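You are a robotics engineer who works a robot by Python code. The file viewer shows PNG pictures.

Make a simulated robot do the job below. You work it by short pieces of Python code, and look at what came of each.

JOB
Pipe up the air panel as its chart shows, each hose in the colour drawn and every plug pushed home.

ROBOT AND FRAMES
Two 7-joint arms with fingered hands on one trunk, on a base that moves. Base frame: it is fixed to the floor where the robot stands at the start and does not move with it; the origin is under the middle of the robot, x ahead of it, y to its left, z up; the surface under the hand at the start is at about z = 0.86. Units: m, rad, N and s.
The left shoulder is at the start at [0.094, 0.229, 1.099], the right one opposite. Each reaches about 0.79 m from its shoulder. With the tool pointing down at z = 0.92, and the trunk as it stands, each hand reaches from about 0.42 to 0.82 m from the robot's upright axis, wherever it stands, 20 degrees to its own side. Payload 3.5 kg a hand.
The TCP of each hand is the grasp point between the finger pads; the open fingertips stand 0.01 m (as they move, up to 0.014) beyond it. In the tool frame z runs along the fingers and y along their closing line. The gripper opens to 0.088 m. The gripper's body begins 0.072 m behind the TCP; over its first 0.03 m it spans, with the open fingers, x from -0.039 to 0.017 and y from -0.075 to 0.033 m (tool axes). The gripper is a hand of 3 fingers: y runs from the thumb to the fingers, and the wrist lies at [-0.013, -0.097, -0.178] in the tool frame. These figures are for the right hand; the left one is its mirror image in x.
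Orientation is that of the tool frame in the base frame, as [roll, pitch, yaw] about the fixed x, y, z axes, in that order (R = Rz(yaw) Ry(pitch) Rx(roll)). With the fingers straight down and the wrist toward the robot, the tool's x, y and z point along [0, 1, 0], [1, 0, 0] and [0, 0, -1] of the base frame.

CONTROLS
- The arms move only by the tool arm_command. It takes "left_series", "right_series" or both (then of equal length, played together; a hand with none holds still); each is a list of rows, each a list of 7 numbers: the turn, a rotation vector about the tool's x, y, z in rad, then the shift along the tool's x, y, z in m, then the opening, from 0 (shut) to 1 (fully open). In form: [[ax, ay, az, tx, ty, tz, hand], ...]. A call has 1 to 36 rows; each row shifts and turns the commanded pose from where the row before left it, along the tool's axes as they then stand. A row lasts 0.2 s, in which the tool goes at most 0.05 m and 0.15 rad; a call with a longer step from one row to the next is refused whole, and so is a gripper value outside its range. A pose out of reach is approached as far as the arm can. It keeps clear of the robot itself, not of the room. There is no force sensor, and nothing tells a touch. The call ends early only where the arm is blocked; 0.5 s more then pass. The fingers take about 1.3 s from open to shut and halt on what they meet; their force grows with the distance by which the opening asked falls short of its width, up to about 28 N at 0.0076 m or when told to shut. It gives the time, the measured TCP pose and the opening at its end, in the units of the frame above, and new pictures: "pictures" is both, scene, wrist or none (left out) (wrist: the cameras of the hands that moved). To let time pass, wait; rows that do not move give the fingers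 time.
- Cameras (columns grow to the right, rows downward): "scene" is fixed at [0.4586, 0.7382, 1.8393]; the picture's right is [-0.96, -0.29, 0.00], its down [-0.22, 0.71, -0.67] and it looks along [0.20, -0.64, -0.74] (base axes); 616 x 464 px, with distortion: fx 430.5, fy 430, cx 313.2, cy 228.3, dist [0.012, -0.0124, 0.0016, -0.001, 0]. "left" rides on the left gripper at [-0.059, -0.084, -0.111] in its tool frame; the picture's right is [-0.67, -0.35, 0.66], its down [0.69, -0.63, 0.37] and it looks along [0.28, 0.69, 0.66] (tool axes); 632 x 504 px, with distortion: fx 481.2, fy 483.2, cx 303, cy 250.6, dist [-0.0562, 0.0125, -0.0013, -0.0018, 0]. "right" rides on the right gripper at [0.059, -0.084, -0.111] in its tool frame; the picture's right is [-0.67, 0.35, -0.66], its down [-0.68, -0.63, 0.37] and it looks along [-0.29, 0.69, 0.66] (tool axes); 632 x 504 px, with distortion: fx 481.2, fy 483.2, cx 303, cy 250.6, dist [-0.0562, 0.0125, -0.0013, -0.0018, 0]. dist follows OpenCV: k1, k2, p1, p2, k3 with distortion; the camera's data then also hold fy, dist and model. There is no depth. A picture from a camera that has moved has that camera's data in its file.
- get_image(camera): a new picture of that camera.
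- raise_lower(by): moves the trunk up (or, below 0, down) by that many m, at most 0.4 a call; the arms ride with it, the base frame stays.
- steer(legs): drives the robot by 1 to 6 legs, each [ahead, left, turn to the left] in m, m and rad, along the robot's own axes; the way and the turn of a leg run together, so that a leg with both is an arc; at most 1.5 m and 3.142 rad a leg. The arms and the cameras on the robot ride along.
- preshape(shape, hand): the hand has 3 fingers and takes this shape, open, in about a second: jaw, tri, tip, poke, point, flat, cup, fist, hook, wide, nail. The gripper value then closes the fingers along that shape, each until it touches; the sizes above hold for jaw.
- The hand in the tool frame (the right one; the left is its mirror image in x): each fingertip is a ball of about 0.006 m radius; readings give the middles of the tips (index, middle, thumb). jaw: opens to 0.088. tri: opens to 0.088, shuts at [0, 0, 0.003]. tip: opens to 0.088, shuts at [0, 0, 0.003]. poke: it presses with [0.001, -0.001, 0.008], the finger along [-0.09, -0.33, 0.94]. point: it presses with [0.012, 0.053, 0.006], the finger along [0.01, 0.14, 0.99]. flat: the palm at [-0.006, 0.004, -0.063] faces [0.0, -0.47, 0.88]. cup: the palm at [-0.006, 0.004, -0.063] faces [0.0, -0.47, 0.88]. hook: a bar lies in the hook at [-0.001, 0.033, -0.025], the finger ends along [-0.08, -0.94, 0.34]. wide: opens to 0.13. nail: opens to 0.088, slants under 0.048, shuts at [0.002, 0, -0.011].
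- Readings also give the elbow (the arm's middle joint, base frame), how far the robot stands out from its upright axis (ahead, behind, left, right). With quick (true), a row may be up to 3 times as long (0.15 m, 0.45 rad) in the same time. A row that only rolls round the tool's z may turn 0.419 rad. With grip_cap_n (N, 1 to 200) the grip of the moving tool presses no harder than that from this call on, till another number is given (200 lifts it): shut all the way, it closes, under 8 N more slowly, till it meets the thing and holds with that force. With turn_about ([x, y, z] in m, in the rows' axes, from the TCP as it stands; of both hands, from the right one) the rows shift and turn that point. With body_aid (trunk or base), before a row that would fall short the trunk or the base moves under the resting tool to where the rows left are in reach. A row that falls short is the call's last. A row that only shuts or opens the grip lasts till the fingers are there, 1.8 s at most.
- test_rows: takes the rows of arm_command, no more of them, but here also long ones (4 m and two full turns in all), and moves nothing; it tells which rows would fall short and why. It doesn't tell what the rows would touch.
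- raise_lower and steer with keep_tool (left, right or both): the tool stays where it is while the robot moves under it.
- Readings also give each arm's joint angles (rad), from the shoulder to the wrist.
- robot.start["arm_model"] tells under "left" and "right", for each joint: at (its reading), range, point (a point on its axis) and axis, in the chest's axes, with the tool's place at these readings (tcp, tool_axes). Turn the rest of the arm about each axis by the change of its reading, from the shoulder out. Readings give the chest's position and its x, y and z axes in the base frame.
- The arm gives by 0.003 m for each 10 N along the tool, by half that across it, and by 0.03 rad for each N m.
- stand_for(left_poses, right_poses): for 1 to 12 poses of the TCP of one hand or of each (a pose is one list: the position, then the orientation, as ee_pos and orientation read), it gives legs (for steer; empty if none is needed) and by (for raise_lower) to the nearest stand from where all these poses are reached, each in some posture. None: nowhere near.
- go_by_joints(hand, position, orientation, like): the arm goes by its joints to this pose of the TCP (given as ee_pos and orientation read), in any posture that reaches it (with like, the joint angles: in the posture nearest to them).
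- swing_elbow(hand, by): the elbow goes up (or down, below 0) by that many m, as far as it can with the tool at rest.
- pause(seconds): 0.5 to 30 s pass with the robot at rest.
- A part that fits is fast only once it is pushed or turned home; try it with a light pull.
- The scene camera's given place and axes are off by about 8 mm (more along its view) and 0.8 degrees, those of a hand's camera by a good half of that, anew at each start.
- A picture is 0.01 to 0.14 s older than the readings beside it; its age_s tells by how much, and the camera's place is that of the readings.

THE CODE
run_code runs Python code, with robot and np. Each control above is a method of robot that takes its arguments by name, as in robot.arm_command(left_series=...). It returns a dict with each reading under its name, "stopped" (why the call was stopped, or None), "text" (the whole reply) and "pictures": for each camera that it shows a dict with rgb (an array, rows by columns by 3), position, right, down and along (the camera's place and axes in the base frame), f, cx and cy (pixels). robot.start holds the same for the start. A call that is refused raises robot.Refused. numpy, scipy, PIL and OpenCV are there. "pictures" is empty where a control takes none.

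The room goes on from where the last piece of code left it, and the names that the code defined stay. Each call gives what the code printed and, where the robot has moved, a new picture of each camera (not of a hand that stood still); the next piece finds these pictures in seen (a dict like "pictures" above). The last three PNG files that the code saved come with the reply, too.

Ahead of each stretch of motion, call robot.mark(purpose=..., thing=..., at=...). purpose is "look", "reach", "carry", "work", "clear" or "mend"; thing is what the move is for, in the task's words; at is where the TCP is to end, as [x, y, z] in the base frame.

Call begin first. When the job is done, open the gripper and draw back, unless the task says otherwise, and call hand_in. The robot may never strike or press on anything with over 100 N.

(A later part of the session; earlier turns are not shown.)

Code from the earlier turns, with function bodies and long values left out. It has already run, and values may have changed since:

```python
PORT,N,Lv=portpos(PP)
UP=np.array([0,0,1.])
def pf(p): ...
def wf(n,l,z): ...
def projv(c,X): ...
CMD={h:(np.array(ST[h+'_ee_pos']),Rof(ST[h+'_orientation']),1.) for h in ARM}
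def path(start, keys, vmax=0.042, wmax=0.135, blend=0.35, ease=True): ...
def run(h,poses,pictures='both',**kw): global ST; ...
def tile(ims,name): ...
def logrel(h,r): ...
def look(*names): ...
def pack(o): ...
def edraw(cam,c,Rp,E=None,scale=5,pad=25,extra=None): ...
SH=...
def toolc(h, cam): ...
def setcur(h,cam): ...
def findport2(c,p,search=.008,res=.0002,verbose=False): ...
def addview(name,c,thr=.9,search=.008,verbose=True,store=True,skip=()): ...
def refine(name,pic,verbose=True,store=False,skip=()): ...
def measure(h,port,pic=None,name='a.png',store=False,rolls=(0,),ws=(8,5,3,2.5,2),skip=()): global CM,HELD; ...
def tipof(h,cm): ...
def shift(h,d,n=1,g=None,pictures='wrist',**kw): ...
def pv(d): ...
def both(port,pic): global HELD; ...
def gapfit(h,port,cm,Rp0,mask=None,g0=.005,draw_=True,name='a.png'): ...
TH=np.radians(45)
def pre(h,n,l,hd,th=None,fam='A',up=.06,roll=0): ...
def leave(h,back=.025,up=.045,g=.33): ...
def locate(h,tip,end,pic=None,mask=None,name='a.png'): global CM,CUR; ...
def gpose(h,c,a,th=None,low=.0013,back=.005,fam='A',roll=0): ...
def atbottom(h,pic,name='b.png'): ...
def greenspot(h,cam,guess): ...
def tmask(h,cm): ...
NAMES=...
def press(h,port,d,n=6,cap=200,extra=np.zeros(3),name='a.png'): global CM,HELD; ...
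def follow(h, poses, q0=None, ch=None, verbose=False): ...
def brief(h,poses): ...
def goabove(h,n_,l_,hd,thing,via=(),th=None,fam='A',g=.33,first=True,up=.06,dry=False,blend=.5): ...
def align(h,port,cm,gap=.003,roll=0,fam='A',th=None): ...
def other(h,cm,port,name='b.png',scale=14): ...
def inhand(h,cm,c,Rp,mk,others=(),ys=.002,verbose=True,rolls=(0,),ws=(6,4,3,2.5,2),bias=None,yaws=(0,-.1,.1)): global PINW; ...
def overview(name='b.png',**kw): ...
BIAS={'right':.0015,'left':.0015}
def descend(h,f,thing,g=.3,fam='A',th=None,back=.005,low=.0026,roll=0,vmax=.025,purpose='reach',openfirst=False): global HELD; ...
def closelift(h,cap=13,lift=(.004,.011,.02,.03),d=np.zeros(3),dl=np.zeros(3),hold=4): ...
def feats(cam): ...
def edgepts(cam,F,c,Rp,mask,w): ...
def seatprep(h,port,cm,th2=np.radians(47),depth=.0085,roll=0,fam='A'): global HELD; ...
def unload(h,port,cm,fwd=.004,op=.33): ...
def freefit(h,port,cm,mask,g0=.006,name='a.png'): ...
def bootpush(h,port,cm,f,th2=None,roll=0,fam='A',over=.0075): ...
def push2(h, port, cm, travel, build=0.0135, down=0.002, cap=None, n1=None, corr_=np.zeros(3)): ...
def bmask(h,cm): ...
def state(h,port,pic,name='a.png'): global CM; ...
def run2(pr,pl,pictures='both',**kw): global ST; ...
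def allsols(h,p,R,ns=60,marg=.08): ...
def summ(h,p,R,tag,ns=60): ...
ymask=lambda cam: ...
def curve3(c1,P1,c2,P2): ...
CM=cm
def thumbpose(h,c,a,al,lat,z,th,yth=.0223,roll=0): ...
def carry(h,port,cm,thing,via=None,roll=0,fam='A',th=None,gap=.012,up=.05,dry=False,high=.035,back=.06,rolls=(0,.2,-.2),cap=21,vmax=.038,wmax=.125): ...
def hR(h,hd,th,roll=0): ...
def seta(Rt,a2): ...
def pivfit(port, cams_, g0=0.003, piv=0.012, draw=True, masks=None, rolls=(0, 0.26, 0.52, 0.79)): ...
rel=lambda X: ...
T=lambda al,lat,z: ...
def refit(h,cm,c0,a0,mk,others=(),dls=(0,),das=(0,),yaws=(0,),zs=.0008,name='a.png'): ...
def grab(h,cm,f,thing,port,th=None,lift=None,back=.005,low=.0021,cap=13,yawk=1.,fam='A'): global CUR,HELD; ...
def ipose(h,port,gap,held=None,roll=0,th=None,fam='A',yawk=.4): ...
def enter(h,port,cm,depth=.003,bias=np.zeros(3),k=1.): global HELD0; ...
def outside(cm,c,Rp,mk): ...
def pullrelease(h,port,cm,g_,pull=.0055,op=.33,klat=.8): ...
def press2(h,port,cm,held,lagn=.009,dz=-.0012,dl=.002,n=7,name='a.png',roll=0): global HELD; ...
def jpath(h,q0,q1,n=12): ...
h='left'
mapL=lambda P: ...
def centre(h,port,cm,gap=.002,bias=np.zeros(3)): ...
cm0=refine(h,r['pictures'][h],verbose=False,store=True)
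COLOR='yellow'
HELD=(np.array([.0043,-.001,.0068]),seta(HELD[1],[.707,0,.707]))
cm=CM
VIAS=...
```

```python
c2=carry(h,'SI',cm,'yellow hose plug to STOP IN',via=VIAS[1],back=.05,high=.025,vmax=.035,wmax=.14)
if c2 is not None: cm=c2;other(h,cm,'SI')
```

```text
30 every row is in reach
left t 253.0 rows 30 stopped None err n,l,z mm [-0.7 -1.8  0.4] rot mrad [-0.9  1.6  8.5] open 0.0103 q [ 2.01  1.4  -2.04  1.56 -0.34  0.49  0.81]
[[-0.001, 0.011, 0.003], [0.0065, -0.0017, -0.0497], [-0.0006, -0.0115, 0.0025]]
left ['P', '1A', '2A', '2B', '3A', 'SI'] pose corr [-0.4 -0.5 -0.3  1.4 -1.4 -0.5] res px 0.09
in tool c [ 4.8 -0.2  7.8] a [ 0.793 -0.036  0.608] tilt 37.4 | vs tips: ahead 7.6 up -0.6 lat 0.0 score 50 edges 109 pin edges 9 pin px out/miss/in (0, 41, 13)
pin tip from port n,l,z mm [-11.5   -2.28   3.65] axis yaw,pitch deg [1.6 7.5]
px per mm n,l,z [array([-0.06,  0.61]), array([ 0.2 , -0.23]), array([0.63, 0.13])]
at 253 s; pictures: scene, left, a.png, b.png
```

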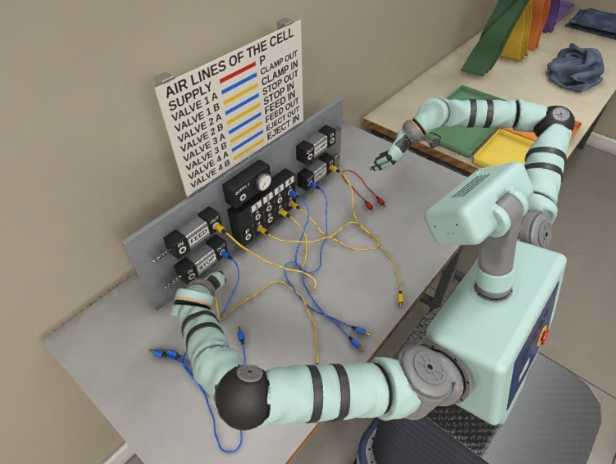

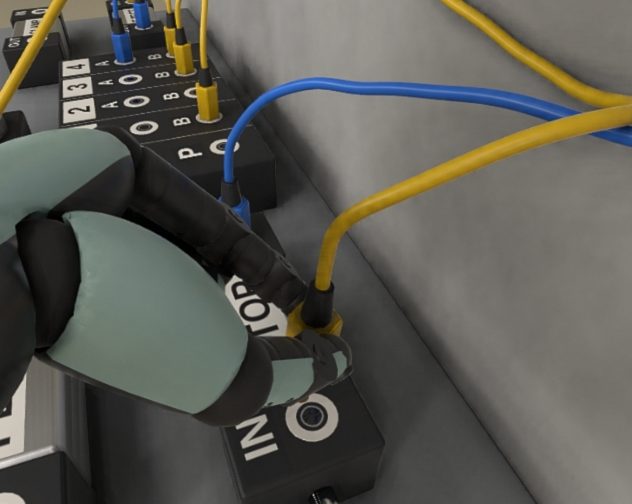

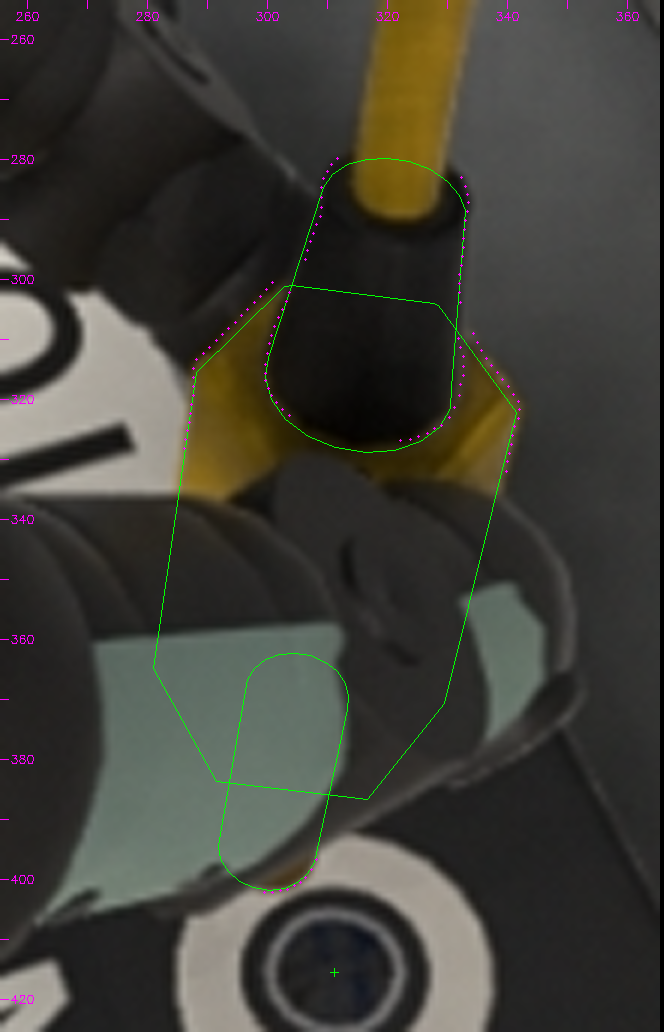

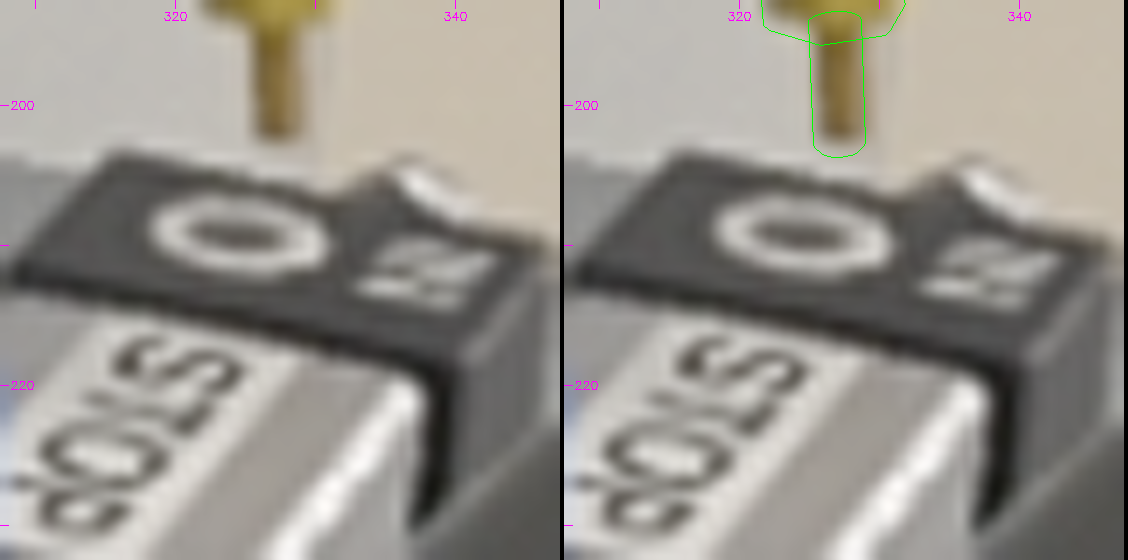

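```python
YFIX=None
def measure(h,port,pic=None,name='a.png',store=False,rolls=(0,),ws=(8,5,3,2.5,2),skip=()):
    global HELD,CM
    pic=pic or look(h)[h];cm=refine(h,pic,store=store,skip=skip);p,R=toolc(h,cm);CM=cm
    f=inhand(h,cm,p+R@HELD[0],R@HELD[1],tmask(h,cm),rolls=rolls,ws=ws);a=f[1][:,0]
    ct=R.T@(f[0]-p);at=R.T@a;y=(ct-at*((ct-[0,0,.003])@at))[1]
    if YFIX is not None:
        d=f[0]+a*.02-cm['position'];d/=np.linalg.norm(d);k=(YFIX-y)/(R.T@d)[1];f=(f[0]+k*d,f[1],f[2]);print('slid along the ray mm %.1f'%(k*1e3))
    else: print('pinch y mm %.1f'%(y*1e3))
    HELD=(R.T@(f[0]-p),R.T@f[1]);ex=None
    if port:
        tip=f[0]+a*(SH[1]/2+SH[3]);e=tip-PORT[port];print('pin tip from port n,l,z mm',np.round(np.array([e@N,e@Lv,e[2]])*1e3,2),'axis yaw,pitch deg',np.round(np.degrees([a@Lv,a[2]]),1));ex=projv(cm,PORT[port][None])
    im=edraw(cm,f[0],f[1],f[2][0],6,25,ex)
    if name: tile([im],name)
    return cm,im
YFIX=-.0009;cm,_=measure(h,'SI',None,name=None)
cm=align(h,'SI',cm,gap=.0035);other(h,cm,'SI');
```

```text
left ['P', '1A', '2A', '2B', '3A', 'SI'] pose corr [-0.5 -0.7 -0.3  1.4 -1.5 -0.3] res px 0.13
in tool c [ 4.8 -0.2  7.9] a [ 0.794 -0.04   0.607] tilt 37.4 | vs tips: ahead 7.6 up -0.6 lat 0.1 score 53 edges 111 pin edges 9 pin px out/miss/in (0, 37, 12)
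slid along the ray mm -2.0
pin tip from port n,l,z mm [-13.3   -1.24   4.12] axis yaw,pitch deg [1.8 7.6]
left t 254.1 rows 3 stopped None err n,l,z mm [-0.4 -0.9  1.1] rot mrad [-3.2 -1.8 -4.1] open 0.0103 q [ 2.05  1.3  -2.08  1.39 -0.38  0.7   0.85]
left ['P', '1A', '2A', '2B', '3A', 'SI'] pose corr [ 0.2 -0.9  0.7  0.5 -0.2  0.2] res px 0.08
in tool c [5.2 1.  9. ] a [ 0.79  -0.006  0.613] tilt 37.8 | vs tips: ahead 8.6 up -1.3 lat 1.3 score 54 edges 100 pin edges 0 pin px out/miss/in (12, 3, 0)
slid along the ray mm -3.9
pin tip from port n,l,z mm [-2.89 -2.21  0.13] axis yaw,pitch deg [-0.6 -0.5]
px per mm n,l,z [array([-0.06,  0.61]), array([ 0.2 , -0.23]), array([0.63, 0.13])]
at 254 s; pictures: scene, left, a.png, b.png
```

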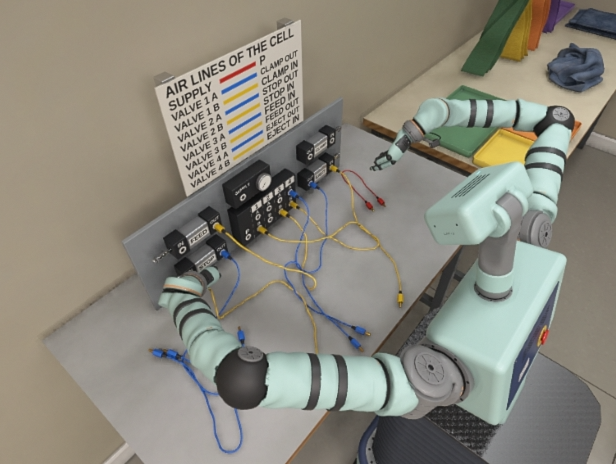

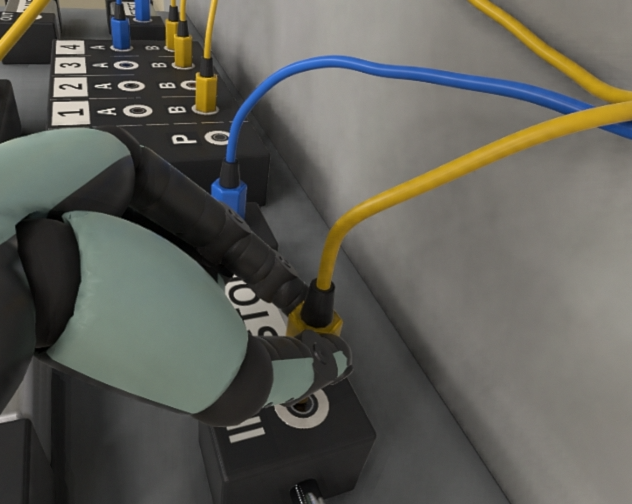

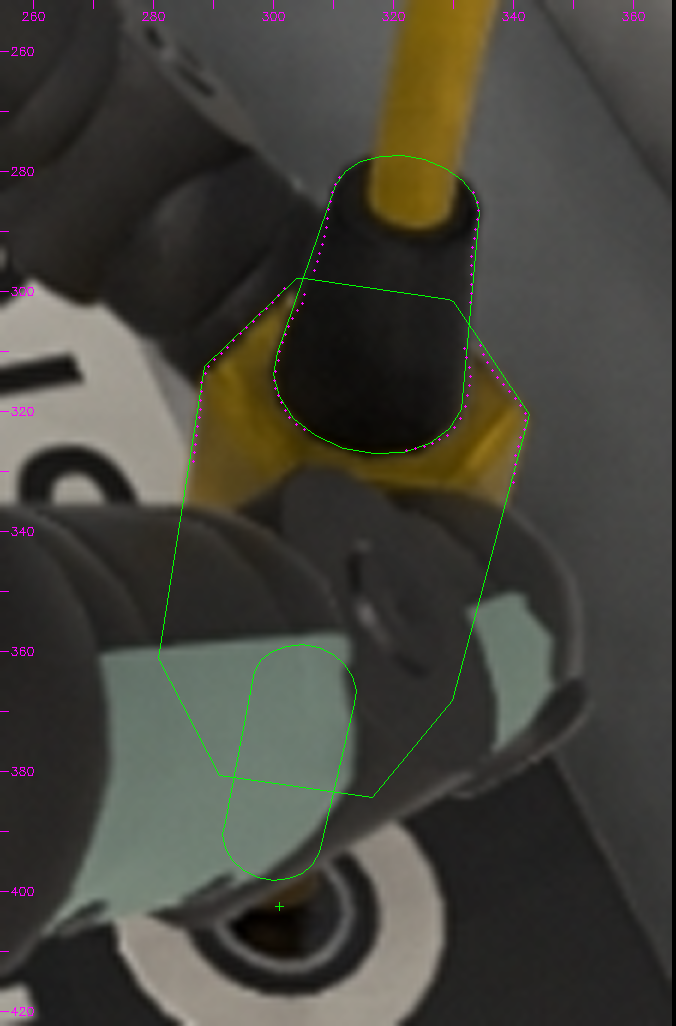

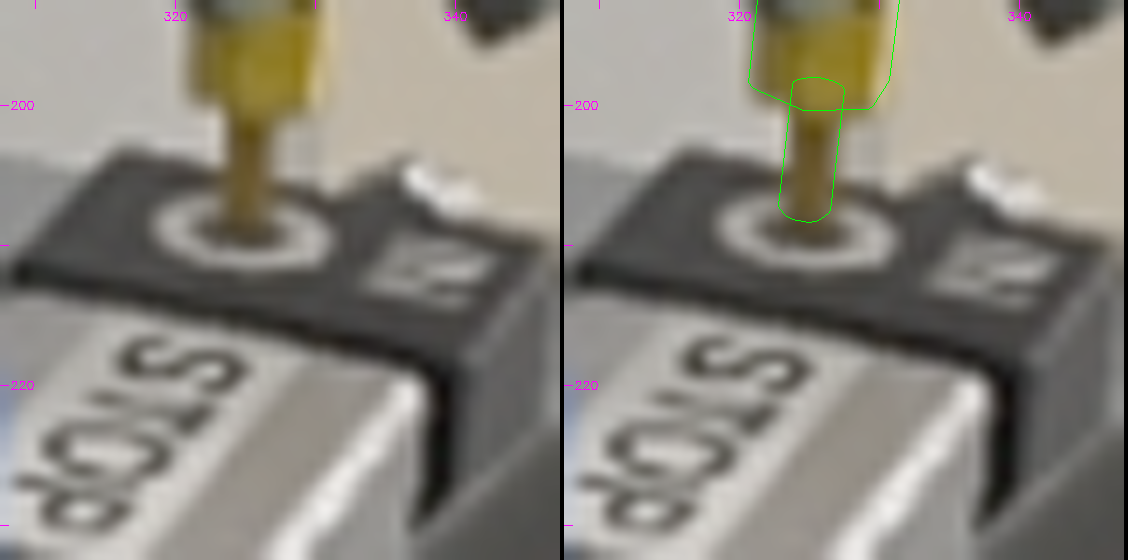

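```python
def slide(h,cm,held,k):
    p,R=toolc(h,cm);c=p+R@held[0];a=R@held[1][:,0];d=c+a*.02-cm['position'];d/=np.linalg.norm(d);return (held[0]+k*R.T@d,held[1])
def show(h,cm,port,name='a.png'):
    p,R=toolc(h,cm);print('tip',pv(tipof(h,cm)-PORT[port]),'axis',pv(R@HELD[1][:,0]));tile([edraw(cm,p+R@HELD[0],R@HELD[1],None,6,25,projv(cm,PORT[port][None]))],name);other(h,cm,port)
HELD=slide(h,cm,(np.array([.0048,-.0002,.0079]),seta(HELD[1],[.794,-.04,.607])),-.002);show(h,cm,'SI')
```

```text
tip [-2.4 -1.1  0.4] axis [999.7  24.1  -2. ]
px per mm n,l,z [array([-0.06,  0.61]), array([ 0.2 , -0.23]), array([0.63, 0.13])]
at 254 s; pictures: a.png, b.png
```

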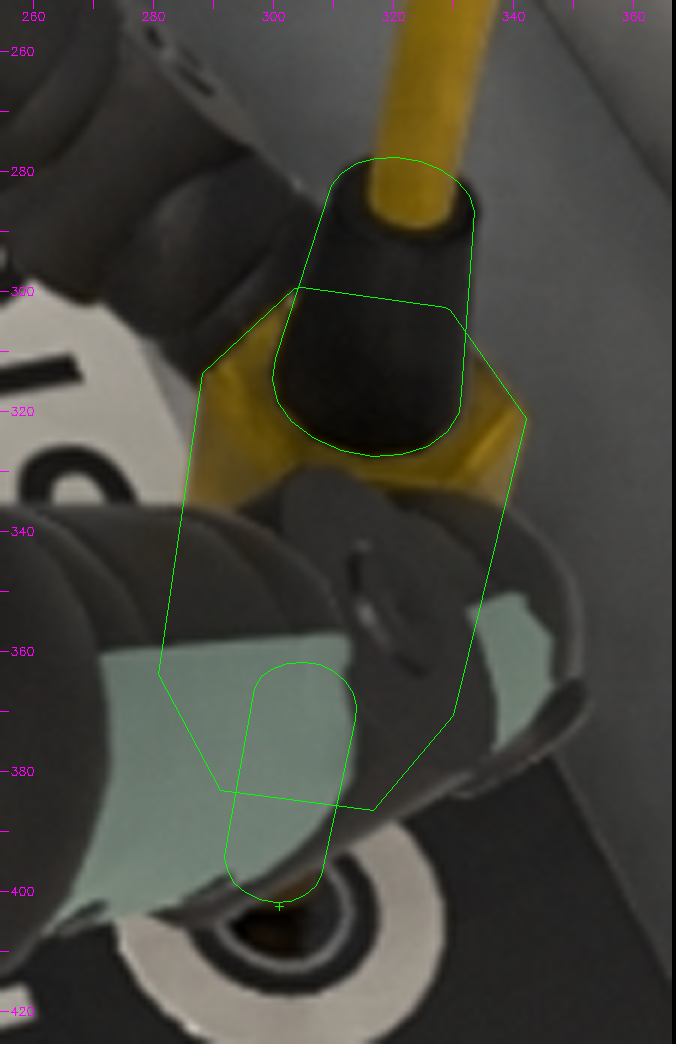

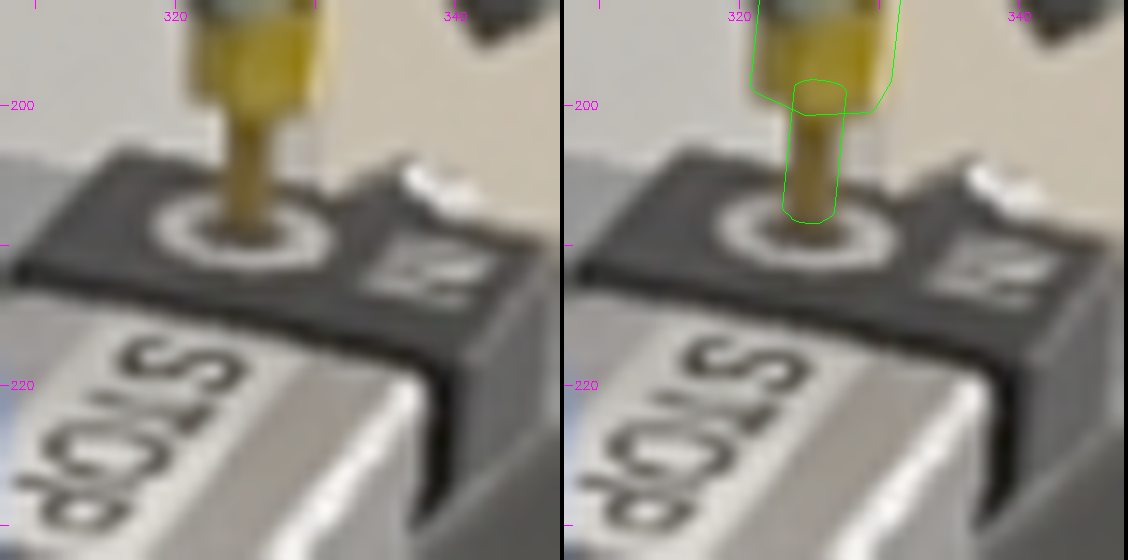

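```python
HELD=slide(h,cm,HELD,.0005);cm=enter(h,'SI',cm,depth=.0045);HELD=HELD0;show(h,cm,'SI')
```

```text
left t 255.3 rows 4 stopped None err n,l,z mm [-0.9  0.9  0.3] rot mrad [ 0.   2.1 -2.1] open 0.0108 q [ 2.03  1.28 -2.07  1.35 -0.38  0.72  0.84]
[ -1.3   9.9   2.8  -0.6 -11.5   2.5]
left ['P', '1A', '2A', '2B', '3A', 'SI', 'CO'] pose corr [-0.2 -1.9 -0.3  1.3  0.7 -1. ] res px 0.25
in tool c [5.  0.4 8.5] a [0.78  0.013 0.626] tilt 38.8 | vs tips: ahead 8.3 up -0.8 lat 1.2 score 64 edges 105 pin edges 0 pin px out/miss/in (0, 0, 0)
slid along the ray mm -2.5
pin tip from port n,l,z mm [ 2.8  -0.88 -0.8 ] axis yaw,pitch deg [-1.7 -1.4]
lag [ 1.4 -0.7  0.2]
tip [ 3.1  0.7 -0.1] axis [999.7  24.3  -0.5]
px per mm n,l,z [array([-0.06,  0.61]), array([ 0.2 , -0.23]), array([0.63, 0.13])]
at 255 s; pictures: scene, left, a.png, b.png
```

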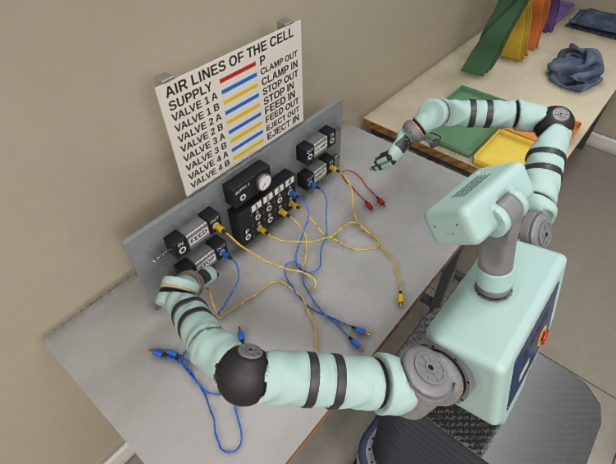

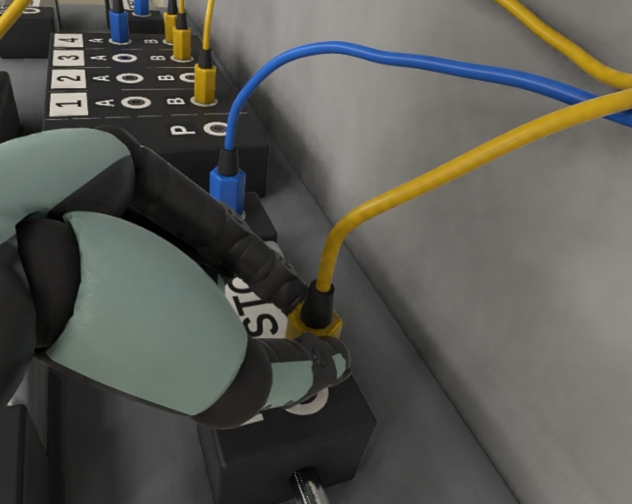

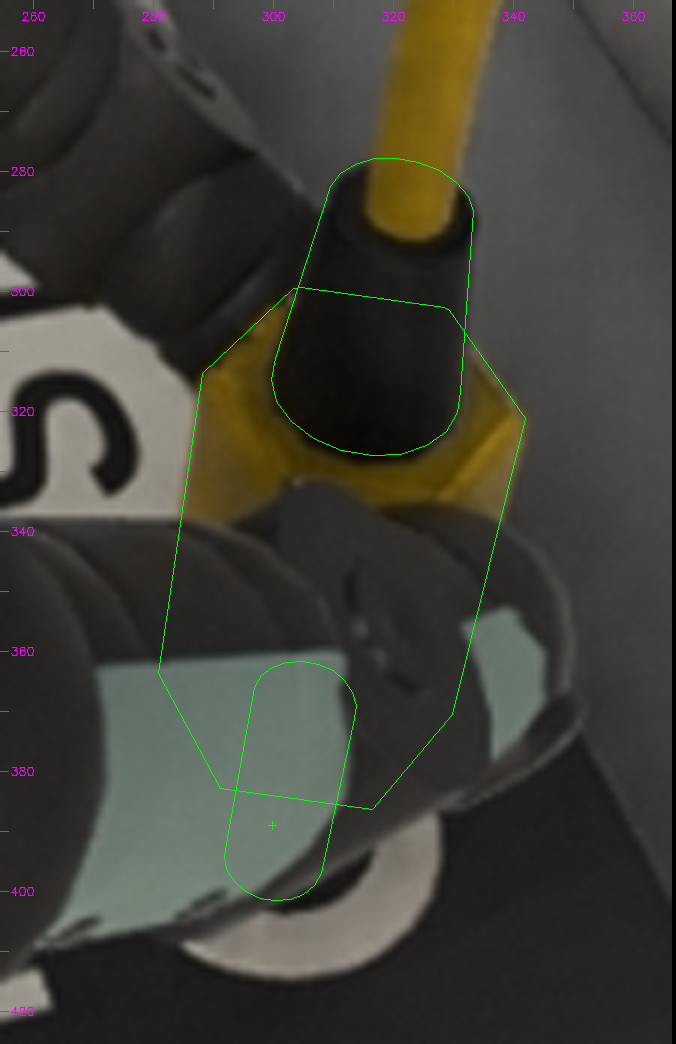

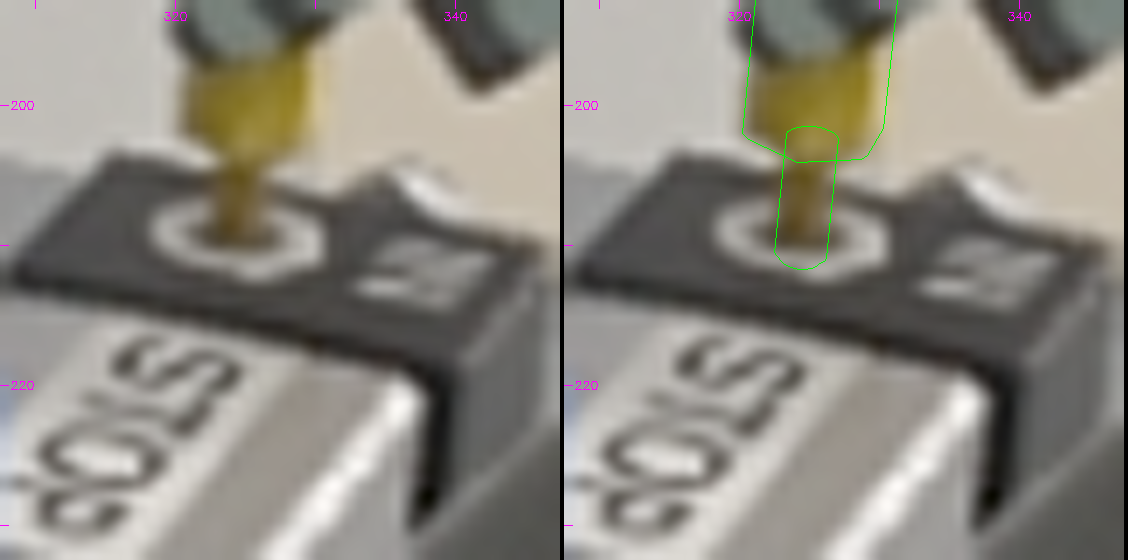

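```python
cm,g=press2(h,'SI',cm,HELD0,lagn=.0115,dl=.002)
```

```text
to go 11.0 lat [-0.  -0.   0.1]
left t 257.2 rows 7 stopped None err n,l,z mm [-7.5 -0.8  2.3] rot mrad [-4.1 -6.4  2.5] open 0.0089 q [ 1.99  1.22 -2.04  1.22 -0.37  0.81  0.8 ]
[-1.3  9.9  2.8 -4.1 -9.8  1.6]
left ['P', '1A', '2A', '2B', '3A'] pose corr [0.1 0.1 0.2 0.3 0.1 0.7] res px 0.06
lag [ 7.6  1.3 -2.3] tips from face [-14.   -0.2   1.3]
gap mm 0.0 score 66 [-12.    0.1  -0. ]
SI gap mm 0.6 score 69 centre [-12.6   0.4   0.2] yaw,pitch [-1.1 -0.5]
at 257 s; pictures: scene, left, a.png
```

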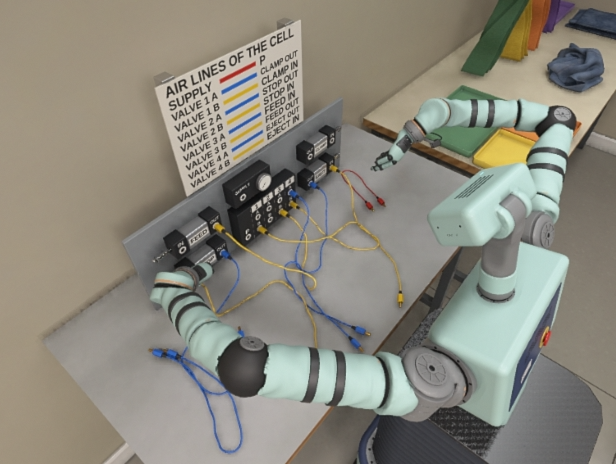

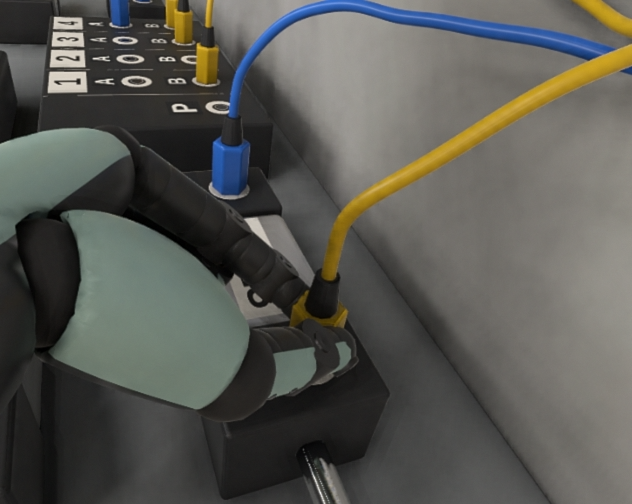

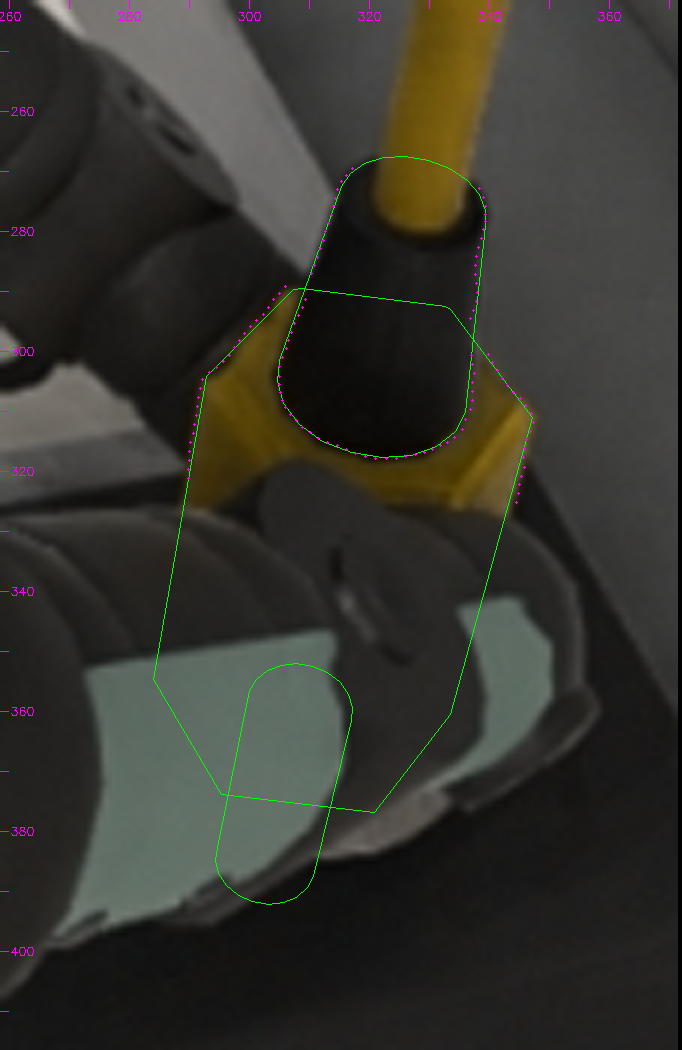

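```python
cm,g=pullrelease(h,'SI',cm,g);YFIX=None
```

```text
left t 258.3 rows 3 stopped None err n,l,z mm [ 2.6 -0.9  0.4] rot mrad [-0.  -0.4 -1.4] open 0.0082 q [ 2.01  1.25 -2.05  1.29 -0.38  0.76  0.82]
[-1.3  9.9  2.8 -1.9 -9.5  2. ]
pull lag [-2.8  0.4  0. ]
gap mm 0.0 score 60 [-12.   0.   0.]
left t 259.7 rows 1 stopped None err n,l,z mm [0.4 1.  0. ] rot mrad [ 0.6 -0.4 -2.2] open 0.0293 q [ 2.01  1.25 -2.05  1.29 -0.38  0.76  0.82]
[  0.6  19.6   3.5  -0.5 -21.3   2.1]
gap mm -0.5 score 66 [-11.5   0.1   0. ]
at 260 s; pictures: scene, left, a.png
```

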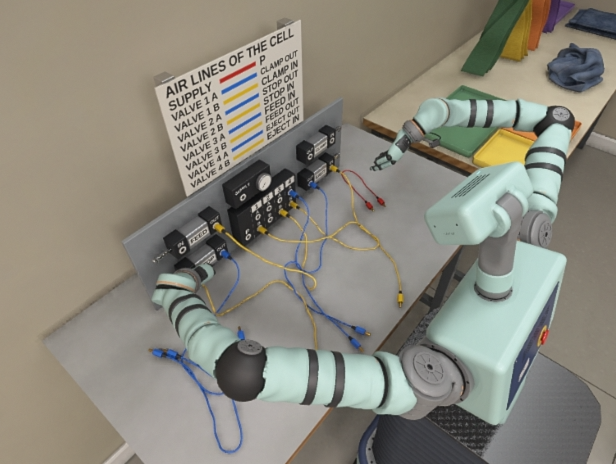

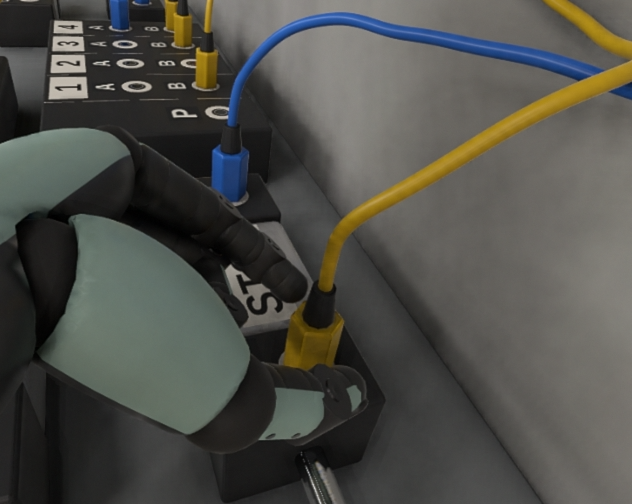

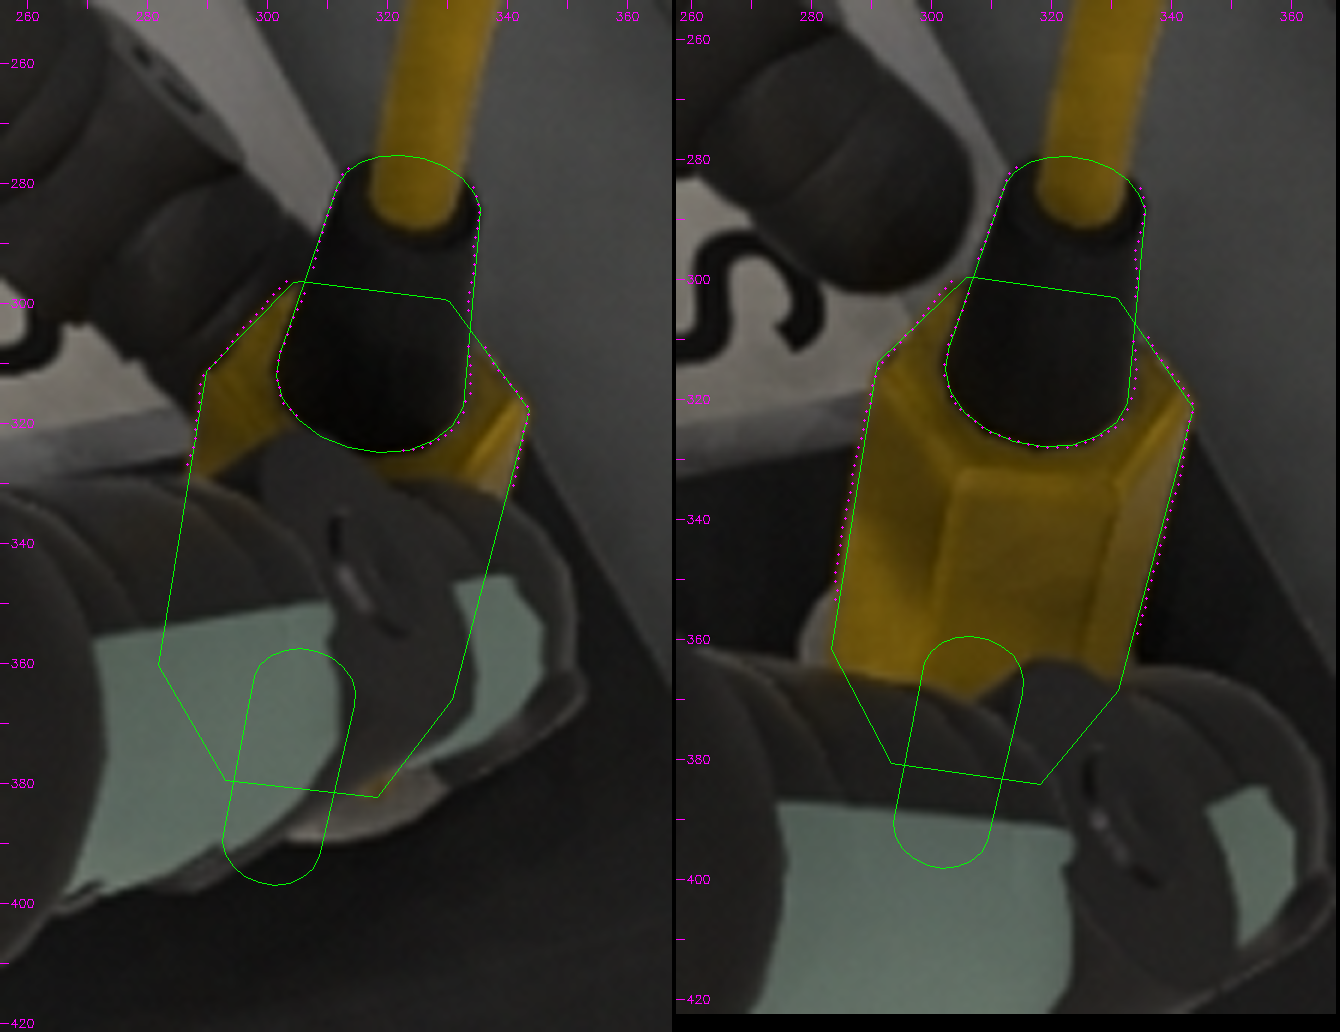

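```python
def twopart(h,ps,thing,at,checks=(),k=2):
    global COLOR,cm0
    robot.mark(purpose='reach',thing=thing,at=list(at));col0=COLOR
    r=run(h,ps[:k],pictures='wrist');logrel(h,r);cm0=refine(h,r['pictures'][h],verbose=False);ims=[]
    for k_,col in checks:
        COLOR=col;g=pivfit(k_,[cm0]);ims+=g[2]
    COLOR=col0
    if ims: tile(ims,'b.png')
    r=run(h,ps[k:],pictures='wrist');logrel(h,r);return r
p,R,_=CMD[h];pp,Rp_=pre(h,-.384,.255,145,TH,up=.06)
keys=[(p-.025*N+.04*UP,R,.33),(wf(-.18,.28,1.0),hR(h,-55,45),.33),(wf(-.30,.26,.99),hR(h,-135,43),.33),(pp+.015*UP,Rp_,.33),(pp,Rp_,.33)]
ps=path(CMD[h],keys,blend=.5,wmax=.145);t=brief(h,path(CMD[h],keys+[(pp-.06*UP,Rp_,.33)],blend=.5,vmax=.06,wmax=.2));print(len(ps),t)
if 'every row' in t:
    r=twopart(h,ps,'other plug of the yellow hose',pp-.06*UP,[('SI','yellow')])
```

```text
29 every row is in reach
left t 260.6 rows 2 stopped None err n,l,z mm [-0.6 -0.2 -0.6] rot mrad [ 1.2  1.3 -6.7] open 0.0292 q [ 2.18  1.36 -2.15  1.44 -0.41  0.8   0.84]
SI gap mm -0.0 score 105 centre [-12.   -0.1   0. ] yaw,pitch [0.2 0. ]
left t 267.0 rows 27 stopped None err n,l,z mm [-0.1 -0.9 -1.6] rot mrad [ 4.8 -4.4 -0.2] open 0.0292 q [ 2.36  0.9  -2.11  2.31 -2.02  2.26 -1.7 ]
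at 267 s; pictures: scene, left, b.png
```

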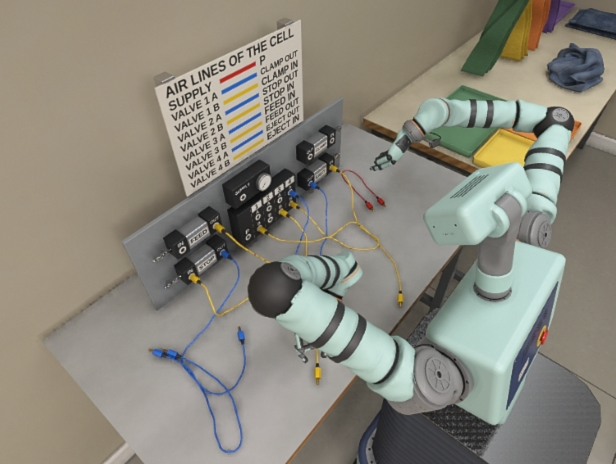

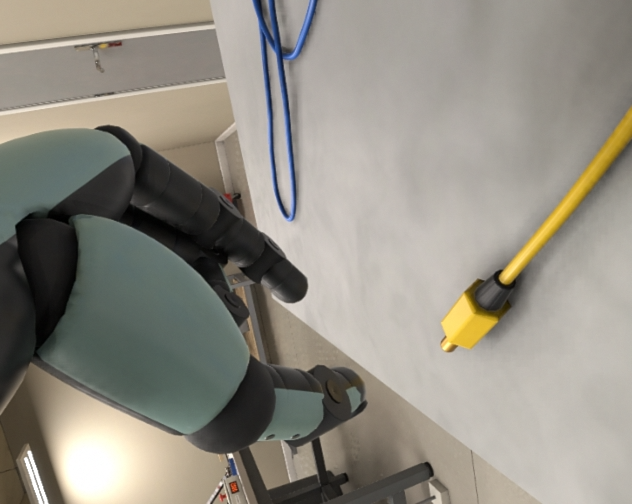

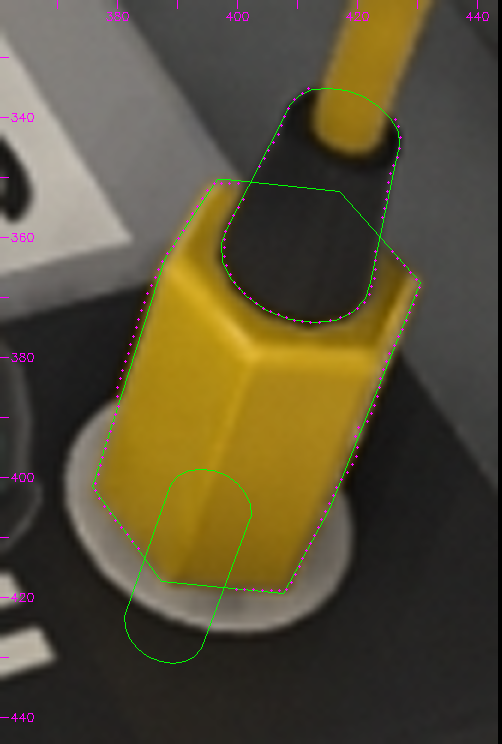

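```python
cm,f=locate(h,(448,344),(506,279),r['pictures'][h])
pg,Rg=gpose(h,f[0],f[1][:,0],TH,.0026,.0055);print(brief(h,path(CMD[h],[(pg+.025*UP,Rg,.31),(pg,Rg,.31)])),'cam',pf(pg+Rg@[-.059,-.084,-.111]))
```

```text
left no ports
plug n,l,z [-0.3901  0.2515  0.8683] heading 130.5 pitch -0.3 edges 185 rms 0.35
every row is in reach cam [-0.3709  0.0996  0.9048]
at 267 s; pictures: scene, a.png
```

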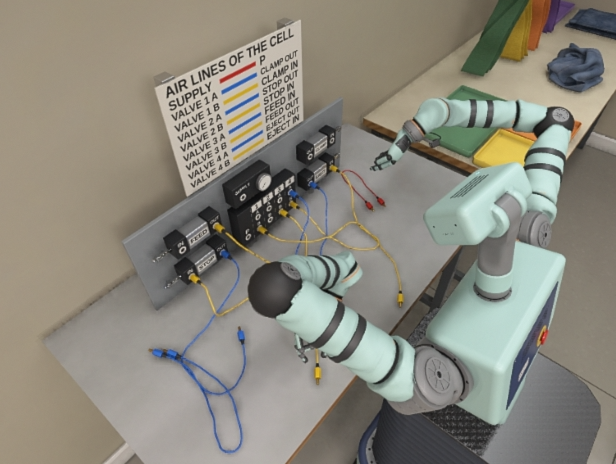

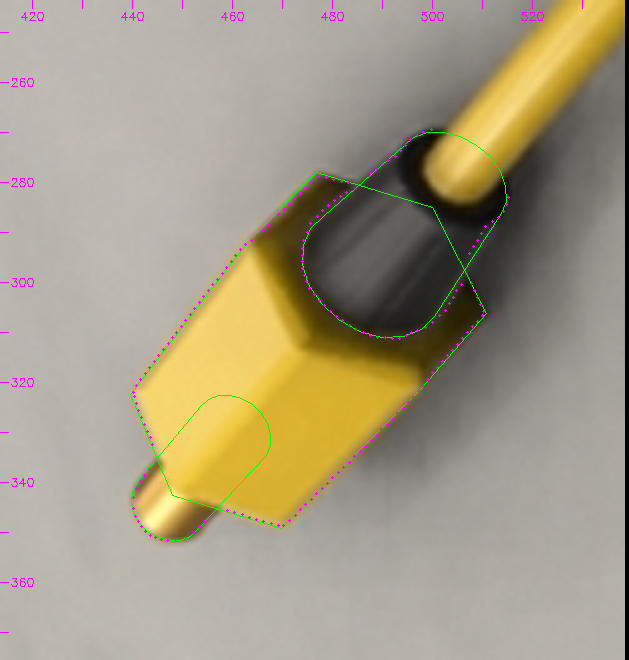

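```python
def pick(h,f,thing,port,th=None,g=.31,back=.0055,dl=np.zeros(3)):
    cm,fb=descend(h,f,thing,g=g,back=back,th=th)
    p,R=toolc(h,cm);d=fb[0]-(p+R@[0,0,.0033]);a=fb[1][:,0].copy();a[2]=0;s=np.cross(UP,a)
    if not(.002<d@a<.0085 and abs(d@s)<.003 and .0002<d[2]<.0028 and abs((R.T@a)[1])<.1): print('NOT PICKED');return cm,fb
    robot.mark(purpose='carry',thing=f'{thing} to {NAMES[port]}',at=list(PORT[port]-.04*N))
    r=closelift(h,cap=13,d=.6*((d@a-back)*a+(d@s)*s),dl=dl)
    cm,_=measure(h,None,r['pictures'][h],rolls=(0,.26,.52,.79));return cm,fb
BIAS['left']=.0015
cm,fb=pick(h,f,'other plug of the yellow hose','2B')
```

```text
left t 268.4 rows 5 stopped None err n,l,z mm [-1.5 -1.   0.6] rot mrad [-2.5 -0.4 -0.1] open 0.0278 q [ 2.18  0.74 -2.1   2.4  -2.22  2.17 -1.55]
[[0.0006, 0.0196, 0.0035], [0.0067, -0.0029, -0.0404], [0.0005, -0.0201, 0.002]] [0.5783, 0.3091, 0.8686]
edges [128] rms [0.32]
plug vs tips: ahead 7.0 left 0.5 up 1.4 yaw -0.6 plug z 0.8678380962118311
left t 270.7 rows 9 stopped None err n,l,z mm [-1.4  0.2  0.6] rot mrad [-3.2 -4.4  0.6] open 0.0082 q [ 2.28  0.8  -2.09  2.43 -2.17  2.19 -1.61]
[[-0.0005, 0.0104, 0.0043], [0.0069, -0.0031, -0.0472], [0.0, -0.011, 0.0019]]
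left no ports
in tool c [ 5.4 -1.7  8.3] a [ 0.711 -0.001  0.704] tilt 44.7 | vs tips: ahead 7.6 up 0.3 lat -1.4 score 50 edges 98 pin edges 8 pin px out/miss/in (0, 9, 3)
pinch y mm -1.7
at 271 s; pictures: scene, left, b.png, a.png
```

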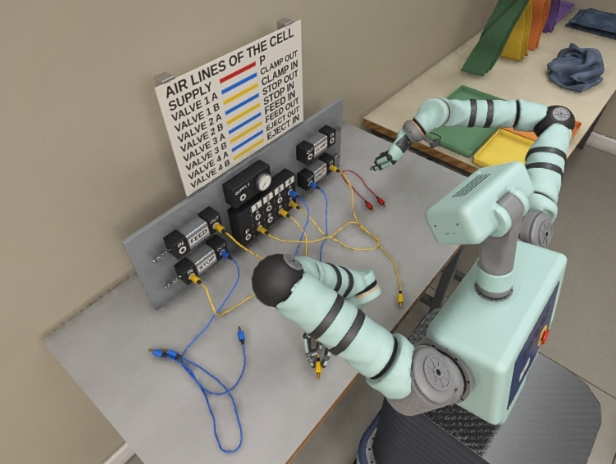

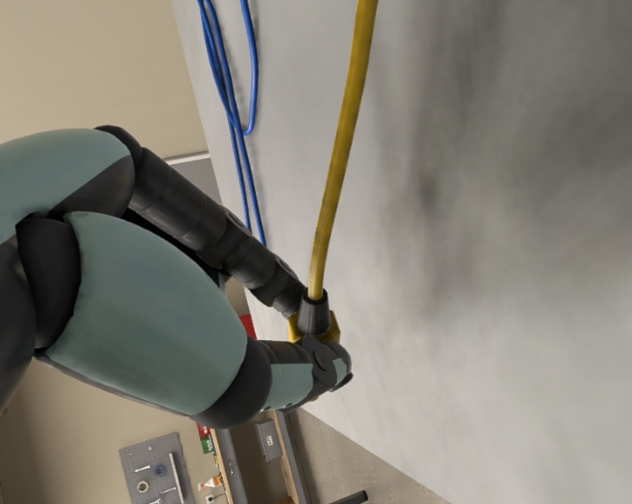

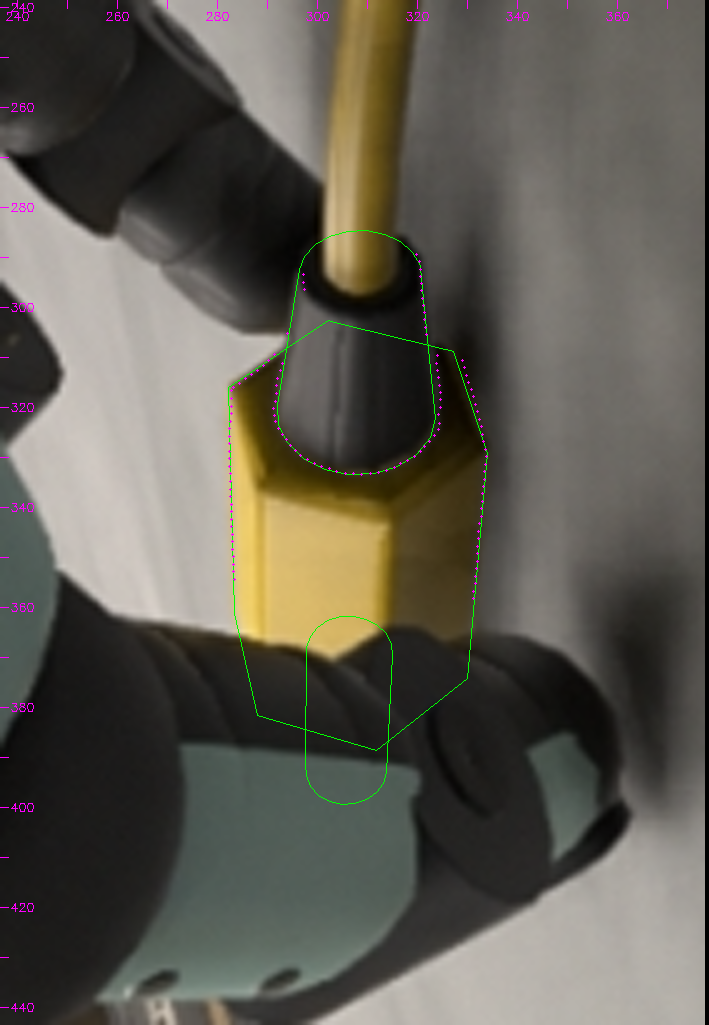

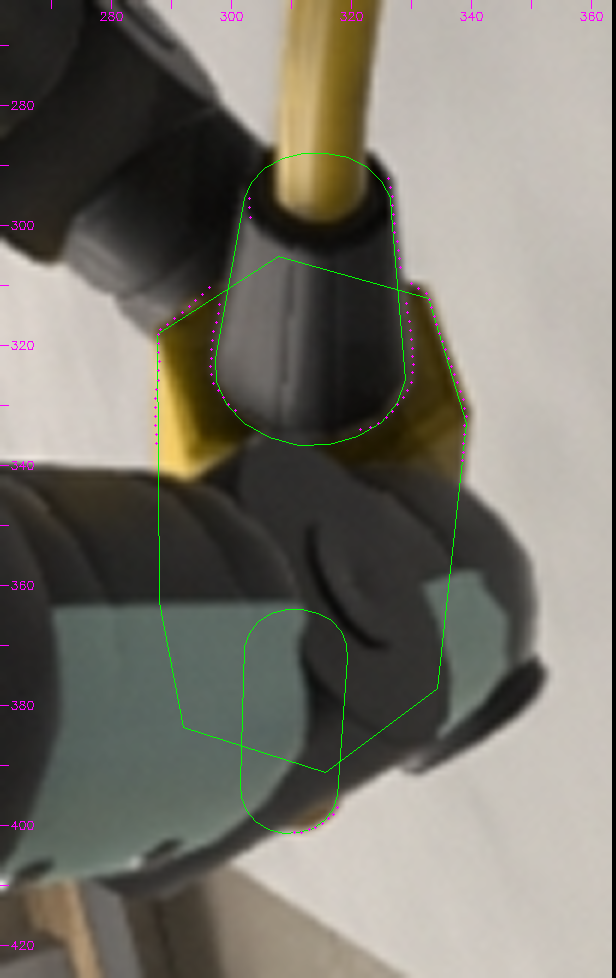

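```python
via=[(wf(-.375,.245,.96),hR(h,145,45),0),(wf(-.32,.2,1.0),hR(h,-140,42),0),(wf(-.17,.04,1.03),hR(h,-45,43),0)]
c2=carry(h,'2B',cm,'other plug of the yellow hose to valve 2 B',via=via,back=.022,high=.045,vmax=.035,wmax=.14)
if c2 is not None: cm=c2;other(h,cm,'2B')
```

```text
32 every row is in reach
left t 277.9 rows 32 stopped None err n,l,z mm [ 0.1 -1.6 -3.4] rot mrad [ 3.3 -5.6  1.3] open 0.0085 q [ 2.28  0.67 -2.25  1.58 -0.12 -0.11  1.47]
[[-0.0011, 0.0088, 0.0027], [0.0069, -0.0022, -0.0502], [-0.0024, -0.0107, 0.0019]]
left ['2A', '2B'] pose corr [-1.  -1.   0.7  1.3 -0.9  0.5] res px 0.03
in tool c [ 3.6 -2.5  6.4] a [ 0.737 -0.037  0.675] tilt 42.5 | vs tips: ahead 6.8 up 0.6 lat -1.6 score 50 edges 117 pin edges 21 pin px out/miss/in (0, 58, 69)
pinch y mm -2.3
pin tip from port n,l,z mm [-14.51   0.31  -1.62] axis yaw,pitch deg [2.1 1.9]
px per mm n,l,z [array([0.  , 0.81]), array([ 0.47, -0.49]), array([0.87, 0.25])]
at 278 s; pictures: scene, left, a.png, b.png
```

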